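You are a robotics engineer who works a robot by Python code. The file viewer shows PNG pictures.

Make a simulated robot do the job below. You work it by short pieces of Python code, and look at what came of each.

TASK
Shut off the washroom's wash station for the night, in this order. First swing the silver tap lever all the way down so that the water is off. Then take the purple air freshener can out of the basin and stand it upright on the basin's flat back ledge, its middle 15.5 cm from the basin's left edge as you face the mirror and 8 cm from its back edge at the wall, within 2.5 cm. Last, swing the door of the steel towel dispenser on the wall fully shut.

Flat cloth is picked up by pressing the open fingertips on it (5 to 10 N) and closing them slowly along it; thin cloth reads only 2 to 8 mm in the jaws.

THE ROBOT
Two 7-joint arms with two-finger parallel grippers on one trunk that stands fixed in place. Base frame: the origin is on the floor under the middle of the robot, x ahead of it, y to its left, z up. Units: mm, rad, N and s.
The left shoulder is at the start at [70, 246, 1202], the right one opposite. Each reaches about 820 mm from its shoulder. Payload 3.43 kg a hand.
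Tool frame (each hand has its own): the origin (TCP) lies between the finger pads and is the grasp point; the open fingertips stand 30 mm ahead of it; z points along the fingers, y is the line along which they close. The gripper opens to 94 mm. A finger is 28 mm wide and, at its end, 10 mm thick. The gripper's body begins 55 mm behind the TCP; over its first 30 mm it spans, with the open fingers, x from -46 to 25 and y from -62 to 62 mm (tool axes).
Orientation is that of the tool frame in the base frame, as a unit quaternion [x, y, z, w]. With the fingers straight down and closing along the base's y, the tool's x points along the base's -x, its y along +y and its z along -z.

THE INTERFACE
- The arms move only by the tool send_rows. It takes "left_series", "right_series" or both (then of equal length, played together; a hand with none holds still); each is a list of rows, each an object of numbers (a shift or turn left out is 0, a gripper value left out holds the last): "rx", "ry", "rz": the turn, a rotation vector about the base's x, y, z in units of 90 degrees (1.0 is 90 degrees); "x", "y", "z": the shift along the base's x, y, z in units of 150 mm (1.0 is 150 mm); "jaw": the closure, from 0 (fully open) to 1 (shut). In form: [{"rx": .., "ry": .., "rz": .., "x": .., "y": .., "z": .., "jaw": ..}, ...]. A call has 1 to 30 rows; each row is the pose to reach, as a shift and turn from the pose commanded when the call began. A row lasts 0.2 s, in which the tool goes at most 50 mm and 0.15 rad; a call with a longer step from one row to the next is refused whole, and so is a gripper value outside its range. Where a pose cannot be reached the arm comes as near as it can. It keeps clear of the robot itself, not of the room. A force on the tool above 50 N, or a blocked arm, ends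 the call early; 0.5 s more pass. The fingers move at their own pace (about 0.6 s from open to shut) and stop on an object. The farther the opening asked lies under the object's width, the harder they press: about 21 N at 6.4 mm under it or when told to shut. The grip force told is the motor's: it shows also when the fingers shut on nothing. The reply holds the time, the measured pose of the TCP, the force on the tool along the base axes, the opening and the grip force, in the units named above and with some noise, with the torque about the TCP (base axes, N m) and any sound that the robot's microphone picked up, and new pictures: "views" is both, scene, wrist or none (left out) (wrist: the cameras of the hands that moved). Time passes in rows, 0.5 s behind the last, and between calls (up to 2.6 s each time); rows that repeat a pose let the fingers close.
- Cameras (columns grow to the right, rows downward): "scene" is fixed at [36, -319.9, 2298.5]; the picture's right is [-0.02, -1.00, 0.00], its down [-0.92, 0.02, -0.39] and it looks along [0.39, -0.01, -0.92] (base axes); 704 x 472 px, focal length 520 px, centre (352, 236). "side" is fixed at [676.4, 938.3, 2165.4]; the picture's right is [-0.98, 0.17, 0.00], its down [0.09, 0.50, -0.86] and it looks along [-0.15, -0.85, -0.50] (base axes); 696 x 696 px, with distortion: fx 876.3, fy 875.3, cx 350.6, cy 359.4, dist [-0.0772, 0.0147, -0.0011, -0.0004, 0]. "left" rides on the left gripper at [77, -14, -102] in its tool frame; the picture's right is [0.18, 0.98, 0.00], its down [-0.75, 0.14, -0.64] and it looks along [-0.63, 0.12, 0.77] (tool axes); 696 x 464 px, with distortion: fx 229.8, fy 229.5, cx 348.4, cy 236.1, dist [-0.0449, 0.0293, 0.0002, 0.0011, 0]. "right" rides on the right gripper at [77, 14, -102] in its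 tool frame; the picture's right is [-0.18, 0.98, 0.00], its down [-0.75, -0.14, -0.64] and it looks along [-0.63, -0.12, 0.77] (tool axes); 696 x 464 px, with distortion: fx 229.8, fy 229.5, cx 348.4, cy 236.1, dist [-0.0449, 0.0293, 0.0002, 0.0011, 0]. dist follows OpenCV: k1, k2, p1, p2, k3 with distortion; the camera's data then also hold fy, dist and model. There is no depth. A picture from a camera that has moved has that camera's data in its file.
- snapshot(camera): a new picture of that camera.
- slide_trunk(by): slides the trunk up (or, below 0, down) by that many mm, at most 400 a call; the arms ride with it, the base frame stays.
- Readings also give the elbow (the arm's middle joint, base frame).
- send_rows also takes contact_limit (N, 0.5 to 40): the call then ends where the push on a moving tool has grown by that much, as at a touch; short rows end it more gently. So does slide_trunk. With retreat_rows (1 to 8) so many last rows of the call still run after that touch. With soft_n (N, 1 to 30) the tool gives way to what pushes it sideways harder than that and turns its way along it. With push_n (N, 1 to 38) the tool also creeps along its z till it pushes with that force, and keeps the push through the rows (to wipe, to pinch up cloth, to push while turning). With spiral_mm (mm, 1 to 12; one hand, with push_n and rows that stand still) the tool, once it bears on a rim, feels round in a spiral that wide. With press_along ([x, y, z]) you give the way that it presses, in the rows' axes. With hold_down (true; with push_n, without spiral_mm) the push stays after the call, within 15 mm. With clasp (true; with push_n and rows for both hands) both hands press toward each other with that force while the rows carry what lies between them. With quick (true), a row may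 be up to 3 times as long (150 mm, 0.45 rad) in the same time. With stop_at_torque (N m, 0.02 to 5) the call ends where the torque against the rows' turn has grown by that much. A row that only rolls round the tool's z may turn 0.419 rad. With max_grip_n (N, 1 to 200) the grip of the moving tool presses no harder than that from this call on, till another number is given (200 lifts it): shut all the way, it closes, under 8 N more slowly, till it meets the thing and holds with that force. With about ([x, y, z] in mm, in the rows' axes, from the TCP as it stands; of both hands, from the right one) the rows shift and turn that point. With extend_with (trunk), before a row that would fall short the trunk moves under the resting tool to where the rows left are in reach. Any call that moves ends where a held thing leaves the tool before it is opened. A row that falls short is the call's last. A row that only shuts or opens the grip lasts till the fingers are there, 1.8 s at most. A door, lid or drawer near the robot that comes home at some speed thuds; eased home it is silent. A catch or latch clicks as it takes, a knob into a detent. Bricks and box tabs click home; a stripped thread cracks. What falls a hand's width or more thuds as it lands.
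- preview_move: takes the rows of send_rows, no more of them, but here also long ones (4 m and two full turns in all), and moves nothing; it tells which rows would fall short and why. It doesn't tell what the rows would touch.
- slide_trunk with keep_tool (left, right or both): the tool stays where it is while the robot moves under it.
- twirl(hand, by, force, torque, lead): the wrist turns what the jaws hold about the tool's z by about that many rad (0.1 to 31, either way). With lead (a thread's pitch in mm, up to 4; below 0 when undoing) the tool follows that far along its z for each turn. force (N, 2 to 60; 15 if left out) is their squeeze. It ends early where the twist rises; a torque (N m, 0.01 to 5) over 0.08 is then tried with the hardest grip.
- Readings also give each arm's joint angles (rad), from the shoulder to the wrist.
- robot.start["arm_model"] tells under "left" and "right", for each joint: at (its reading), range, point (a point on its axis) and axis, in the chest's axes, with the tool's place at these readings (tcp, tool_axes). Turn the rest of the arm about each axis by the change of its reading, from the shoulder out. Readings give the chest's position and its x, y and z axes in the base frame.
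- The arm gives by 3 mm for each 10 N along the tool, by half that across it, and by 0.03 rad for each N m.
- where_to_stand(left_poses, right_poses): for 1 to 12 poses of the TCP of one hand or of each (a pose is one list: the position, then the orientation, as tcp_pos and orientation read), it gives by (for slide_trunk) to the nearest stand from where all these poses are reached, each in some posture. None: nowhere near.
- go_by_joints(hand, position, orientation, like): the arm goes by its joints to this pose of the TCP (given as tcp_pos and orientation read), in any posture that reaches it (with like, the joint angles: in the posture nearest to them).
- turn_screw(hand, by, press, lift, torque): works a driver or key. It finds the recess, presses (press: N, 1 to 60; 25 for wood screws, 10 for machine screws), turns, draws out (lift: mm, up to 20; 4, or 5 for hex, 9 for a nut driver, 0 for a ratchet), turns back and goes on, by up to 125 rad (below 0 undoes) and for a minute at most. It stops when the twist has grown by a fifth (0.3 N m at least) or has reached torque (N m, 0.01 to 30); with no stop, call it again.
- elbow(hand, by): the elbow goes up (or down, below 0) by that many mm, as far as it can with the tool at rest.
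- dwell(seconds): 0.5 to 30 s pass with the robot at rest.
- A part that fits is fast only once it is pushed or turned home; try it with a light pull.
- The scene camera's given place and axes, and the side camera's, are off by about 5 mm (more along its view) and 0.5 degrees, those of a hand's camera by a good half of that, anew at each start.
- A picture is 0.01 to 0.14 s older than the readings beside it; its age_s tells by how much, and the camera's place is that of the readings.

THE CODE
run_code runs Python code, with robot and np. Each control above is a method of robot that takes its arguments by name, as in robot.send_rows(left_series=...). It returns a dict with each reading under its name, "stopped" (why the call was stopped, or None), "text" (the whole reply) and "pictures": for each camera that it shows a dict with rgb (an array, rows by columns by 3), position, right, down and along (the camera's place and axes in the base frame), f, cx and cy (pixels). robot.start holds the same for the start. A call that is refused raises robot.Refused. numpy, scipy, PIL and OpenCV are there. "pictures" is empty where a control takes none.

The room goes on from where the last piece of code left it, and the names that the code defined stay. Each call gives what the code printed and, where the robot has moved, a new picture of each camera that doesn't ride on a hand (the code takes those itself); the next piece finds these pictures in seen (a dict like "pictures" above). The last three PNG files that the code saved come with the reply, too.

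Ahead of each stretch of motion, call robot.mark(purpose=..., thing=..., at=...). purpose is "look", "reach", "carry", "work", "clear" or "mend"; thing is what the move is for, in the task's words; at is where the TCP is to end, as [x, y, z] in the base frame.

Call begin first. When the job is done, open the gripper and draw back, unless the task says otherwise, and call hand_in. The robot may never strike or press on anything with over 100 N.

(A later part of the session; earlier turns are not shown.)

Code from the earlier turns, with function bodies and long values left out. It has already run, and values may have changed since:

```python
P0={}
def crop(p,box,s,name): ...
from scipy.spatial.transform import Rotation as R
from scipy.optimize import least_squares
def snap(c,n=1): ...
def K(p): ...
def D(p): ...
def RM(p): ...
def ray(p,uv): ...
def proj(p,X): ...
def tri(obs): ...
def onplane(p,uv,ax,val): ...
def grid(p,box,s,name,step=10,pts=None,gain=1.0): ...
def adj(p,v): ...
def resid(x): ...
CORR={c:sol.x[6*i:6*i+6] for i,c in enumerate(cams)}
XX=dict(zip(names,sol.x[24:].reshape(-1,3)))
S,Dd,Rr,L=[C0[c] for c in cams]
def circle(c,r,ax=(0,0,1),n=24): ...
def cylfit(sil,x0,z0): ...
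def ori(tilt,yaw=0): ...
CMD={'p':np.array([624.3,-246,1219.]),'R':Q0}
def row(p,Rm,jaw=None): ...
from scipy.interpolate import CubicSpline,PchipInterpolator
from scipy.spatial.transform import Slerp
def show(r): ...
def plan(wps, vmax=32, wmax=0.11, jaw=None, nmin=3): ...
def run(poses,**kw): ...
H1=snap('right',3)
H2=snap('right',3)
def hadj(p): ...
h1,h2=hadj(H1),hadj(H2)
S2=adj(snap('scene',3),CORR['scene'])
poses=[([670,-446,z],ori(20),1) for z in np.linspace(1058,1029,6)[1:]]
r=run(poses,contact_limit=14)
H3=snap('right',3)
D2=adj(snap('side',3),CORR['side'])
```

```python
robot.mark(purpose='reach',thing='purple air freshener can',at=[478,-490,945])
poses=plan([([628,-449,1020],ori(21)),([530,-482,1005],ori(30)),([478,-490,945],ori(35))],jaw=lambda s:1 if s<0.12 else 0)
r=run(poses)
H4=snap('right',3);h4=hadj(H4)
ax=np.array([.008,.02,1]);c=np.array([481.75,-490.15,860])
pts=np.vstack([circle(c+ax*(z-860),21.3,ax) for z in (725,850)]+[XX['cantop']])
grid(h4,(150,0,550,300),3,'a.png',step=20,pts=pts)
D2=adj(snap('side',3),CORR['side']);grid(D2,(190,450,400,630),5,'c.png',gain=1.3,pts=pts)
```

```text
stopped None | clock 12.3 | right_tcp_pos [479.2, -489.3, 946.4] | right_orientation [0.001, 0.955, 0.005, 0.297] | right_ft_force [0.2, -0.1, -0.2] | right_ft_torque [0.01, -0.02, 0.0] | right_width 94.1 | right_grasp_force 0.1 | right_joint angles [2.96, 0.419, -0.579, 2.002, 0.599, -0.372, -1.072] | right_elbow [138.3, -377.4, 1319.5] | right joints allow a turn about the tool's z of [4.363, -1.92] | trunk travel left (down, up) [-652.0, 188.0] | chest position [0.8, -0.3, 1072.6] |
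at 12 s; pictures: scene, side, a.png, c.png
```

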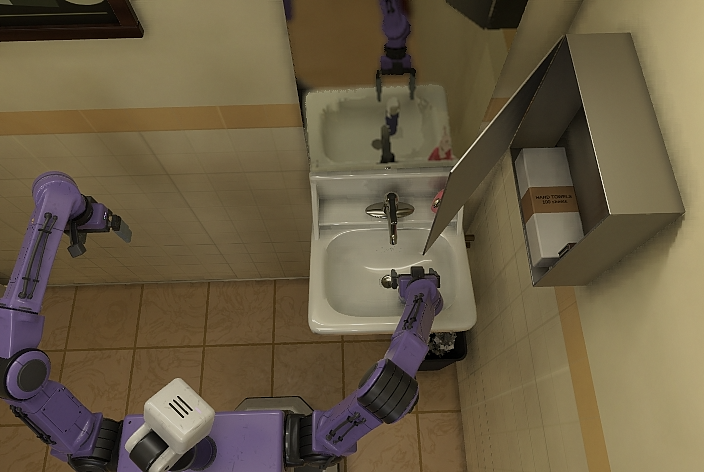

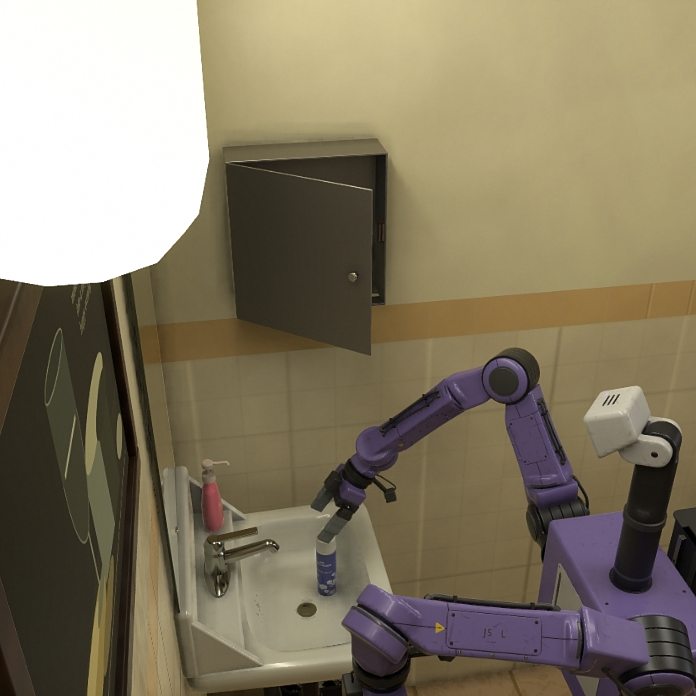

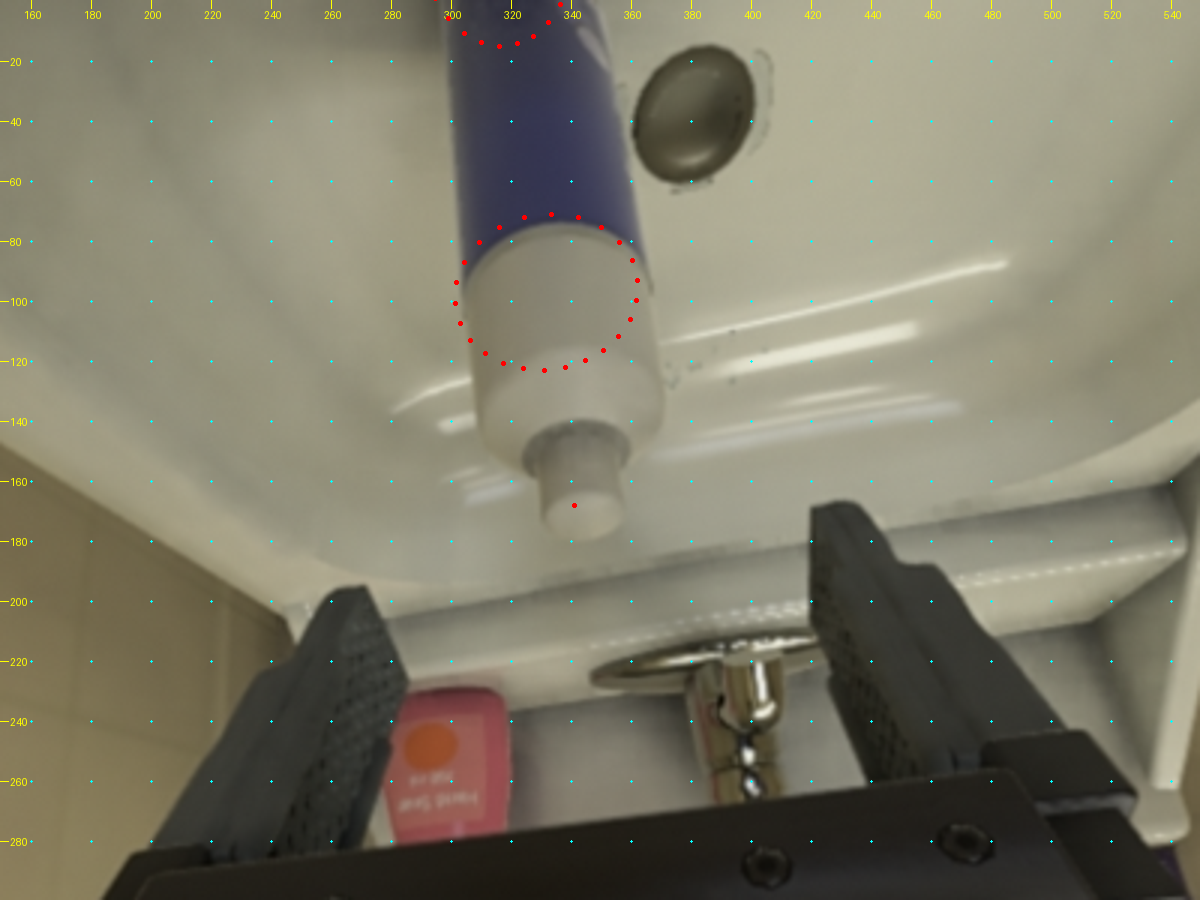

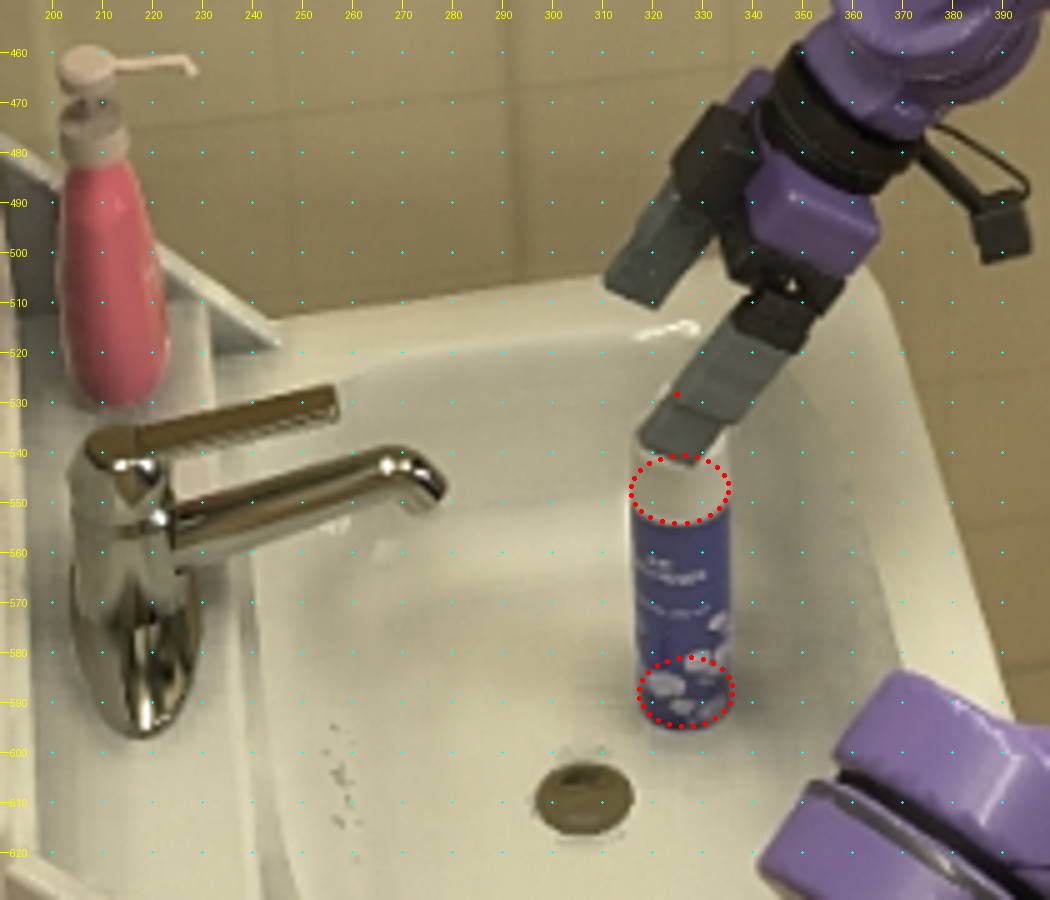

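```python
G=[482.5,-488.5,857]
poses=plan([(G,ori(35))],vmax=25,jaw=lambda s:0.15*s)
poses.append((G,ori(35),1))
print(robot.preview_move(right_series=[row(*q) for q in poses])['text'])
robot.mark(purpose='reach',thing='purple air freshener can',at=G)
r=run(poses)
H5=snap('right',3);h5=hadj(H5)
grid(h5,(150,0,550,300),3,'a.png',step=20,pts=pts)
D2=adj(snap('side',3),CORR['side']);grid(D2,(190,450,400,630),5,'c.png',gain=1.3,pts=pts)
```

```text
every row is in reach
stopped None | clock 14.8 | right_tcp_pos [483.1, -488.6, 859.3] | right_orientation [0.0, 0.955, 0.005, 0.297] | right_ft_force [0.3, 0.5, 0.2] | right_ft_torque [0.01, -0.01, 0.02] | right_width 45.6 | right_grasp_force 21.2 | right_joint angles [2.826, 0.681, -0.492, 1.977, 0.489, -0.119, -1.239] | right_elbow [160.9, -438.8, 1269.8] | right joints allow a turn about the tool's z of [4.887, -3.142] | trunk travel left (down, up) [-652.0, 188.0] | chest position [0.7, -0.3, 1072.6] |
at 15 s; pictures: scene, side, a.png, c.png
```

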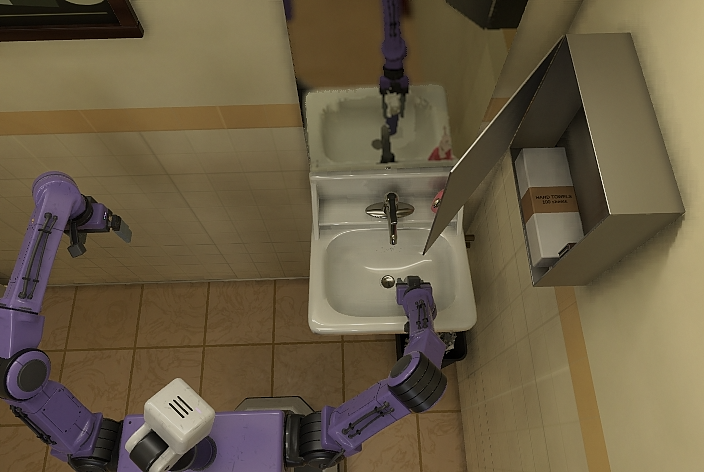

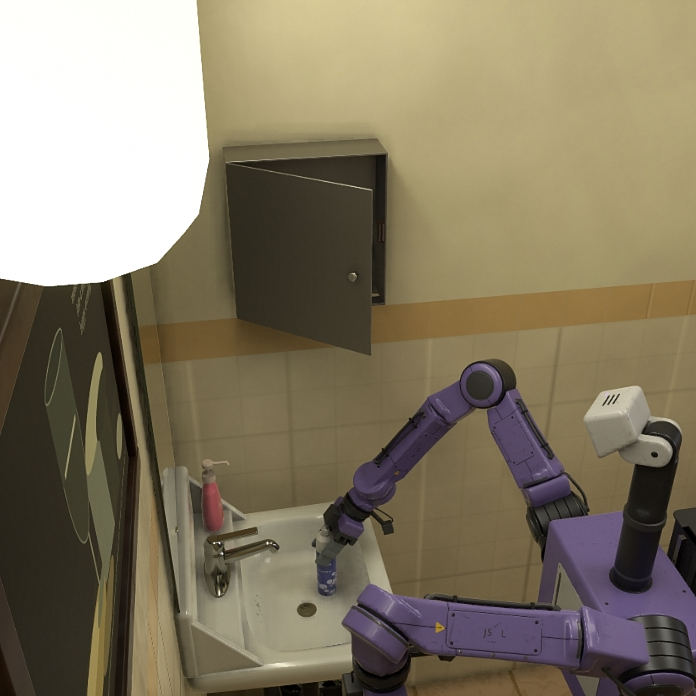

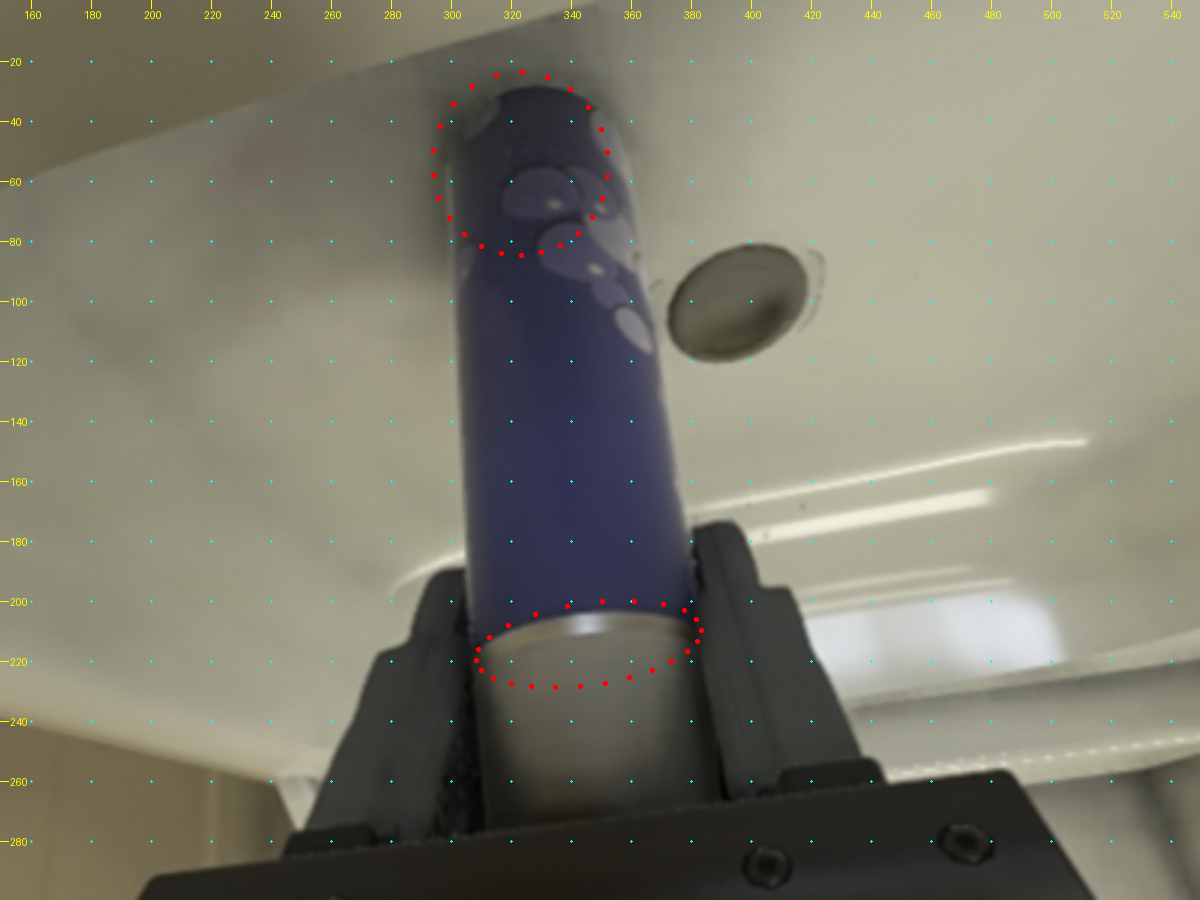

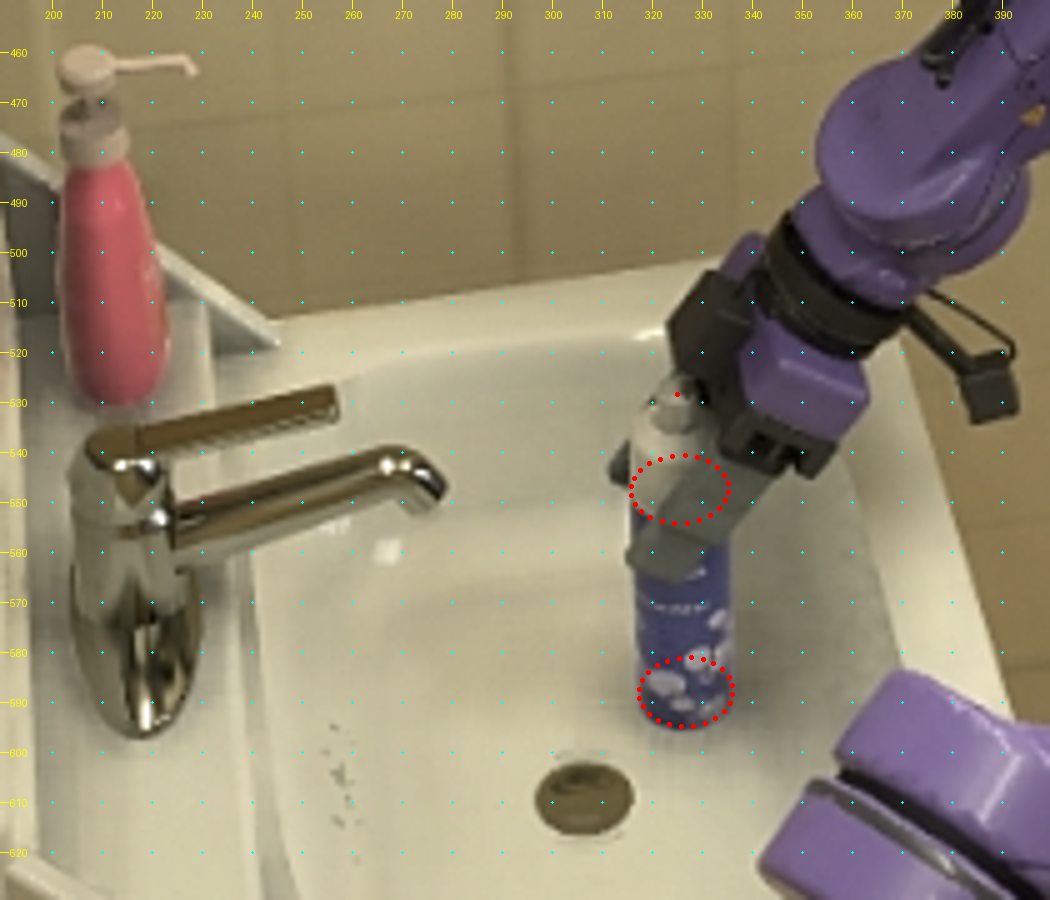

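```python
print('left edge',[onplane(S2,uv,2,800) for uv in [(307.5,315),(309,270),(311,232)]])
T=[713,-342,1018]
poses=plan([([485,-484,895],ori(35)),([515,-410,975],ori(35)),([590,-348,1020],ori(35)),([670,-340,1026],ori(35)),(T,ori(35))],vmax=28,jaw=1)
print(len(poses),robot.preview_move(right_series=[row(*q) for q in poses])['text'])
robot.mark(purpose='carry',thing='purple air freshener can',at=[714,-343,994])
r=run(poses)
H6=snap('right',3);h6=hadj(H6)
pts=np.vstack([circle([714,-343,857],22.5),[722.2,-372.7,859]])
grid(h6,(150,0,550,300),3,'a.png',step=20,pts=pts)
D2=adj(snap('side',3),CORR['side']);grid(D2,(160,480,330,690),5,'c.png',gain=1.3,pts=pts)
```

```text
left edge [array([ 413.8, -193.8,  800. ]), array([ 552.9, -197.6,  800. ]), array([ 678.2, -203.2,  800. ])]
16 every row is in reach
stopped None | clock 18.7 | right_tcp_pos [712.8, -342.0, 1018.6] | right_orientation [0.0, 0.955, 0.005, 0.297] | right_ft_force [0.8, -1.0, -2.6] | right_ft_torque [0.0, 0.03, 0.02] | right_width 45.6 | right_grasp_force 21.0 | right_joint angles [2.36, -0.024, -0.339, 1.171, 0.775, -0.791, -0.293] | right_elbow [292.9, -248.4, 1260.8] | right joints allow a turn about the tool's z of [3.316, -3.665] | trunk travel left (down, up) [-652.0, 188.0] | chest position [0.8, -0.4, 1072.5] |
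at 19 s; pictures: scene, side, a.png, c.png
```

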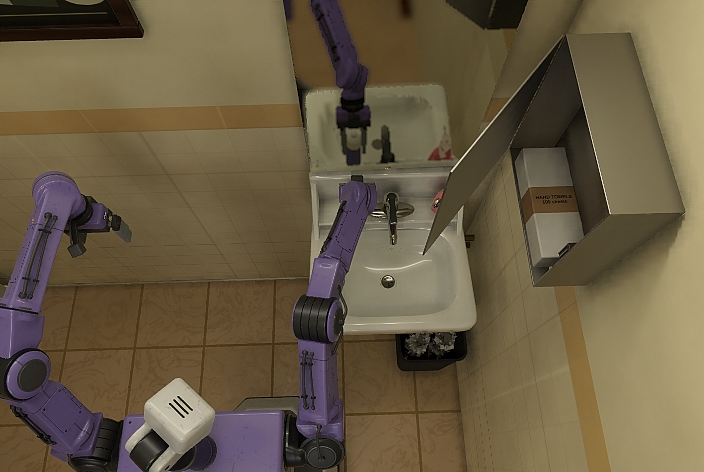

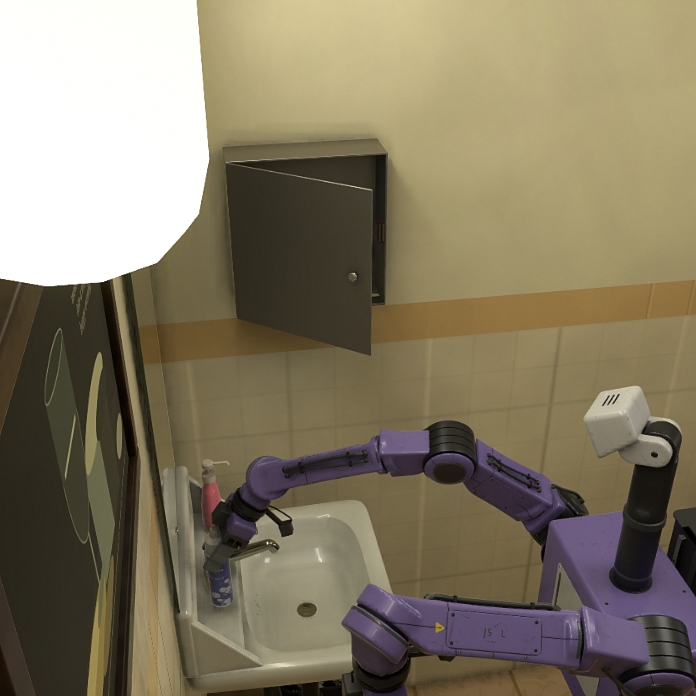

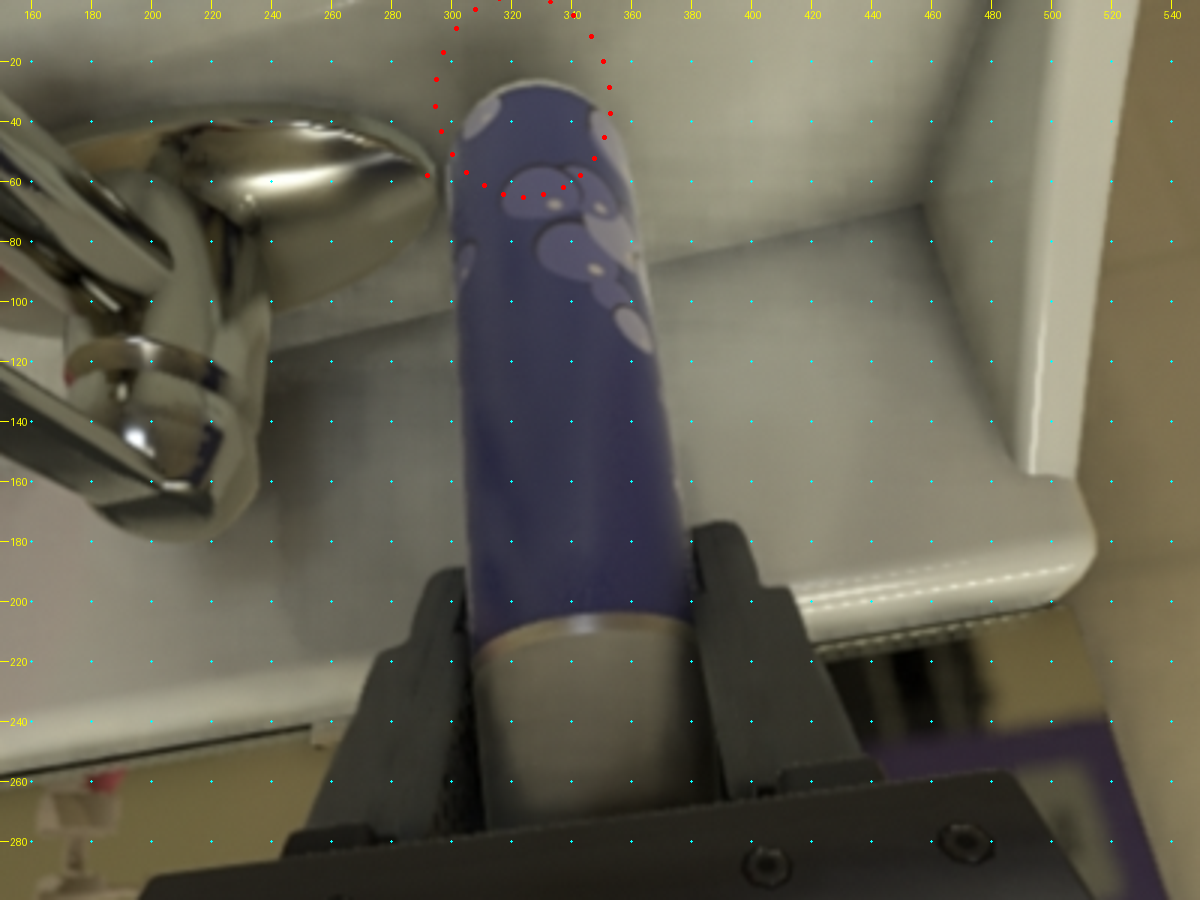

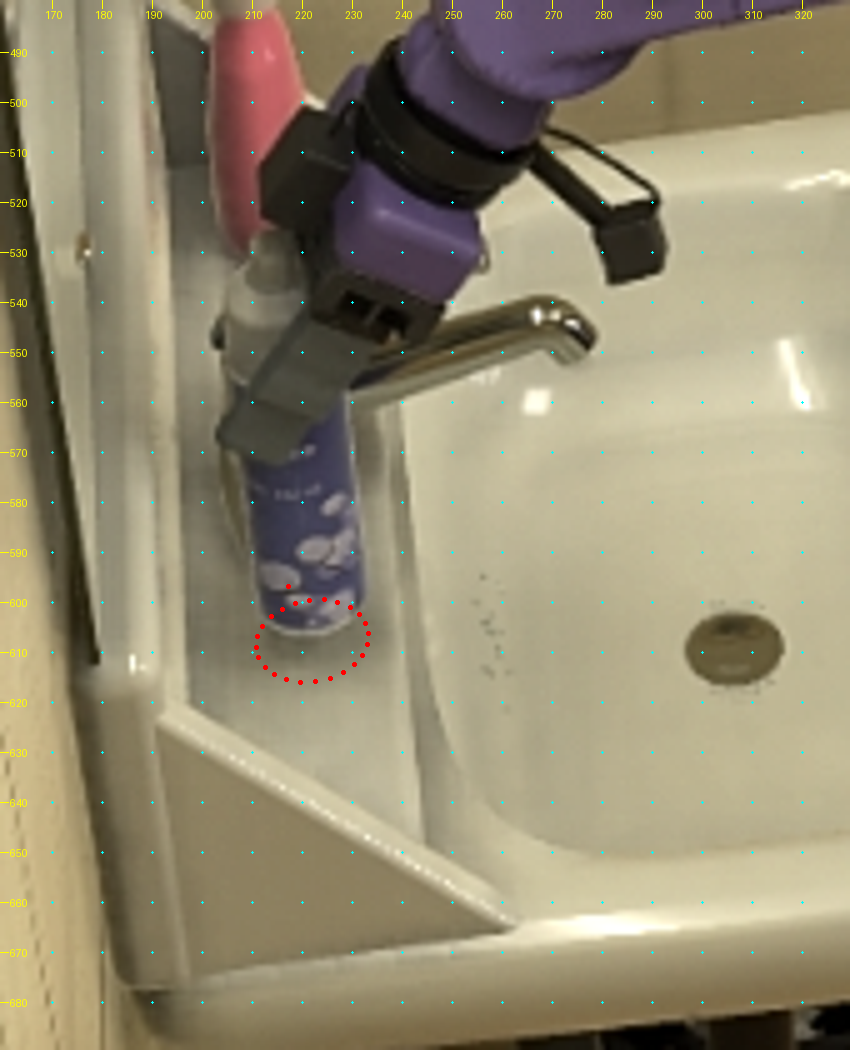

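```python
zs=[1014,1009,1004,1000]+list(np.arange(998,981,-2))
poses=[([714,-343,z],ori(35),1) for z in zs]
r=run(poses,contact_limit=5)
H7=snap('right',3);h7=hadj(H7)
grid(h7,(150,0,550,300),3,'a.png',step=20,pts=pts)
D2=adj(snap('side',3),CORR['side']);grid(D2,(160,480,330,690),5,'c.png',gain=1.3,pts=pts)
```

```text
stopped stopped in row 11 (right hand): the force on the tool changed by as much as was asked; the commanded pose now lies on the row's line, as far along as the tool got | clock 21.3 | right_tcp_pos [712.6, -343.0, 994.0] | right_orientation [0.0, 0.955, 0.004, 0.297] | right_ft_force [0.7, -1.1, -0.1] | right_ft_torque [-0.02, -0.01, 0.0] | right_width 45.6 | right_grasp_force 21.1 | right_joint angles [2.337, -0.014, -0.319, 1.203, 0.766, -0.721, -0.339] | right_elbow [298.7, -249.8, 1250.7] | right joints allow a turn about the tool's z of [3.491, -3.665] | trunk travel left (down, up) [-653.0, 187.0] | chest position [0.9, -0.4, 1072.4] | stopped in row 11 (right hand) the force on the tool changed by as much as was asked; the commanded pose now lies on the row's line, as far along as the tool got |
at 21 s; pictures: scene, side, a.png, c.png
```

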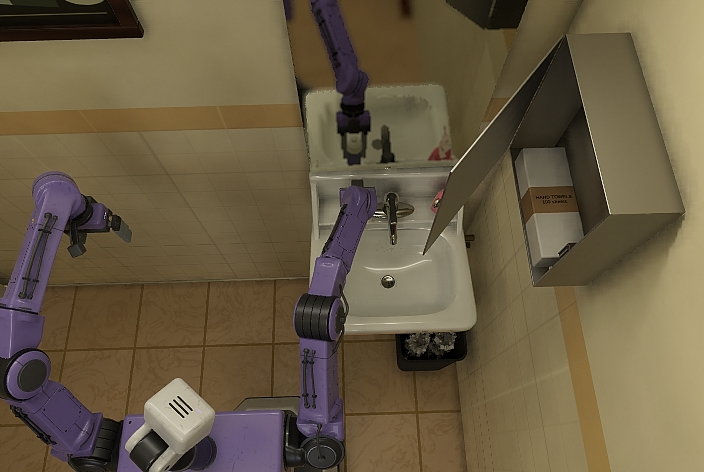

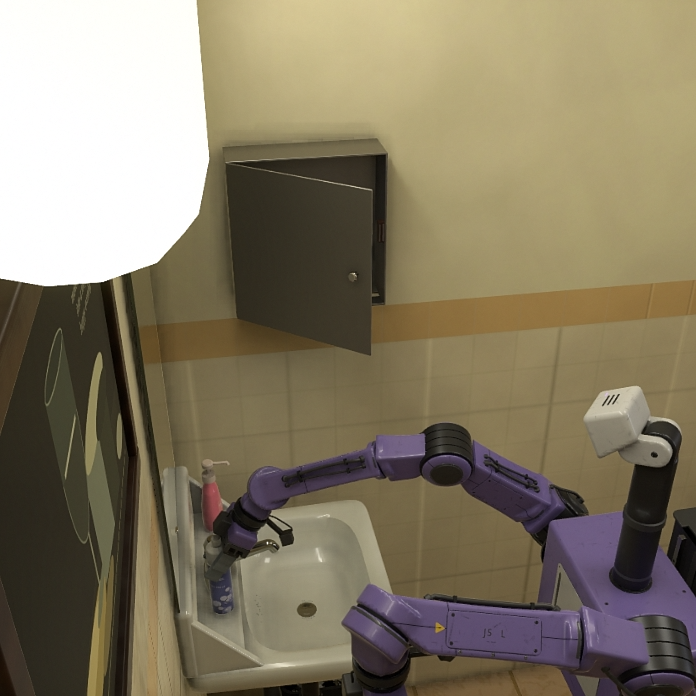

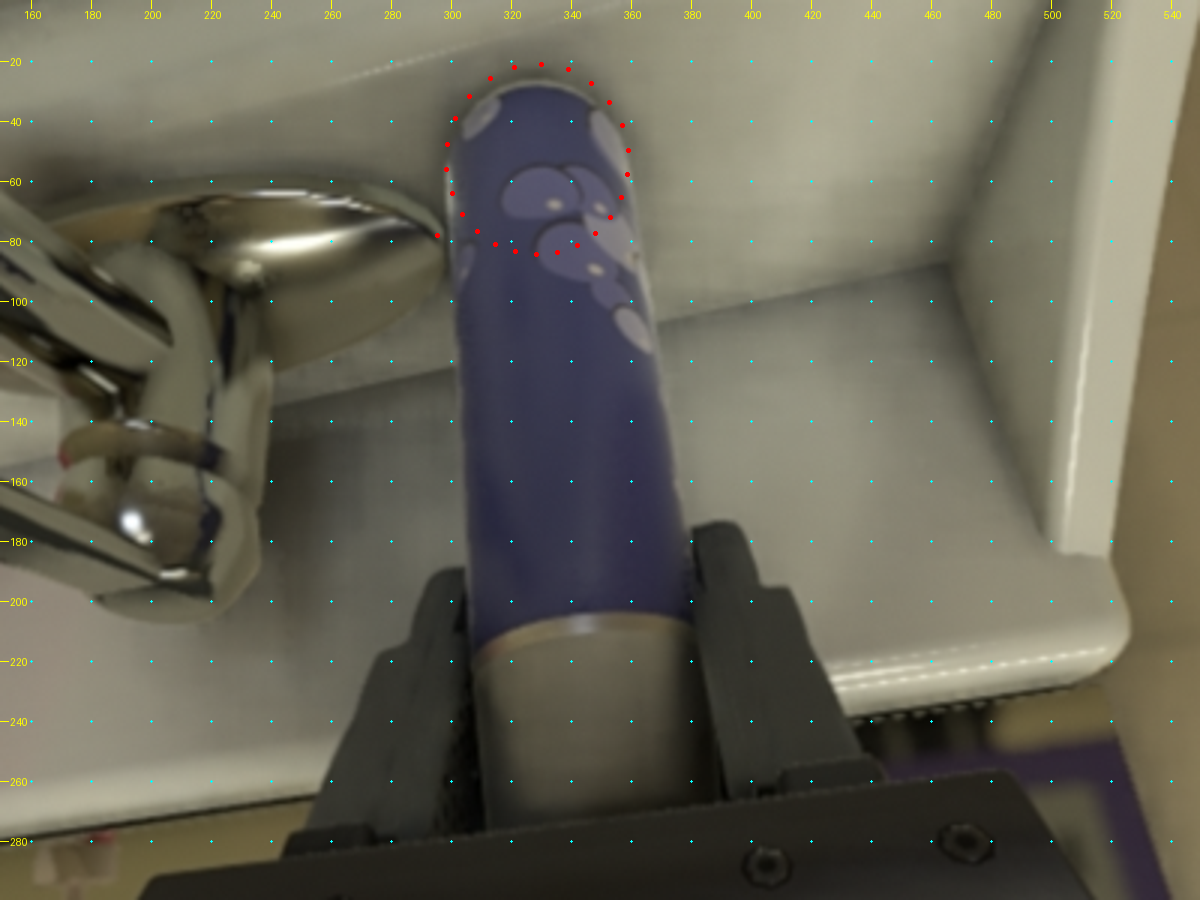

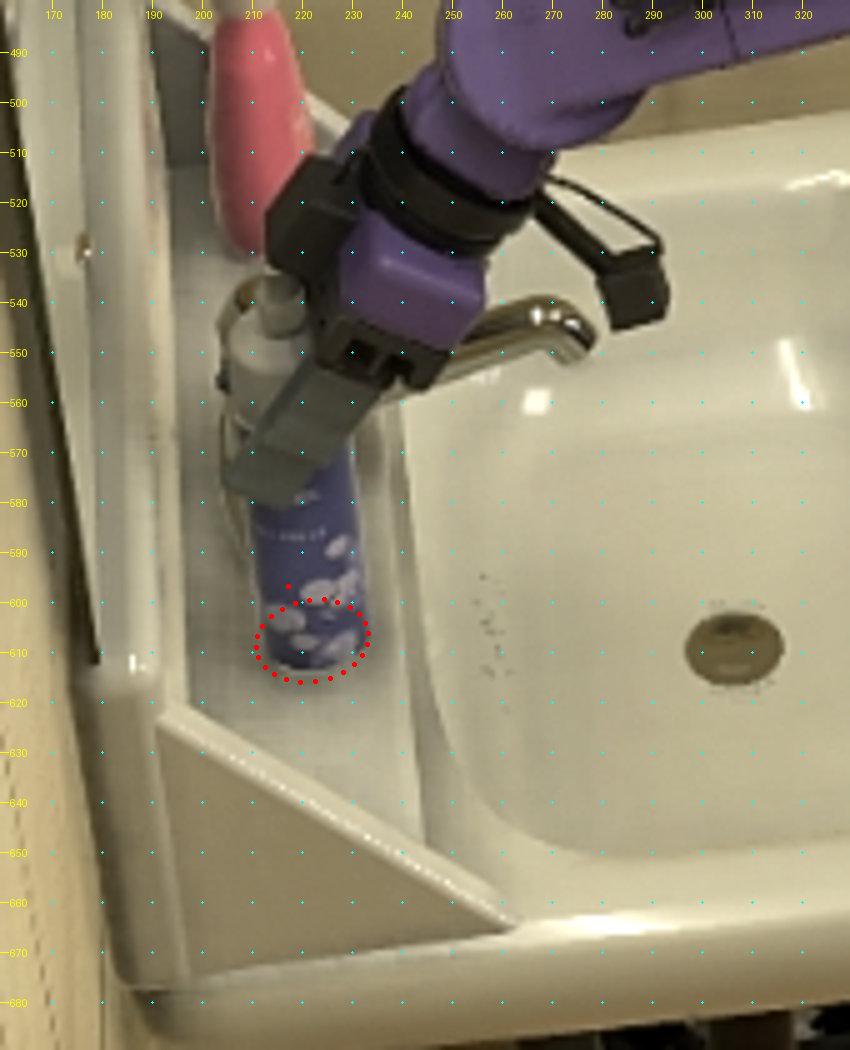

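```python
CMD['p']=np.array([713.5,-343,993.5]);CMD['R']=ori(35)
robot.mark(purpose='clear',thing='purple air freshener can',at=[635,-335,1085])
poses=[(CMD['p'].copy(),ori(35),0.15)]+plan([([685,-343,1032],ori(35)),([635,-335,1085],ori(35))],vmax=25,jaw=0.15)
r=run(poses)
H8=snap('right',3);h8=hadj(H8)
pts=np.vstack([circle([714,-343,858],22.5),[714,-343,1041]])
grid(h8,(150,0,550,300),3,'a.png',step=20,pts=pts)
D2=adj(snap('side',3),CORR['side']);grid(D2,(160,480,330,690),5,'c.png',gain=1.3,pts=pts)
am=robot.start['arm_model']['right']
def fk(q,chest):
    M=np.eye(3);t=np.zeros(3);P=[]
    for i in range(7):
        a=np.array(am['axis'][i]);a=a/np.linalg.norm(a);p=np.array(am['point'][i])
        P.append(M@p+t+chest)
        Ri=R.from_rotvec(a*(q[i]-am['at'][i])).as_matrix()
        t=t+M@(p-Ri@p);M=M@Ri
    return M@np.array(am['tcp'])+t+chest,R.from_matrix(M@np.array(am['tool_axes']).T),np.array(P)
lo,hi=np.array(am['range']).T
def ik(p,Rm,q0,chest):
    def f(q):
        a,b,_=fk(q,chest);return np.r_[a-p,300*(b*Rm.inv()).as_rotvec(),3*(q-q0)]
    s=least_squares(f,np.clip(q0,lo+1e-3,hi-1e-3),bounds=(lo,hi));return s.x,np.linalg.norm(s.fun[:6])
qn=np.array(r['right_joint angles']);print(fk(qn,np.array(r['chest position']))[0])
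```

```text
stopped None | clock 23.7 | right_tcp_pos [636.0, -334.8, 1084.7] | right_orientation [0.001, 0.954, 0.003, 0.299] | right_ft_force [-0.1, 0.6, 0.0] | right_ft_torque [-0.01, 0.02, 0.0] | right_width 79.5 | right_grasp_force 0.0 | right_joint angles [2.705, -0.077, -0.326, 1.513, 0.737, -0.798, -0.318] | right_elbow [216.8, -232.4, 1322.3] | right joints allow a turn about the tool's z of [2.443, -3.84] | trunk travel left (down, up) [-653.0, 187.0] | chest position [0.8, -0.3, 1072.5] | 
[ 636.  -334.9 1085.5]
at 24 s; pictures: scene, side, a.png, c.png
```

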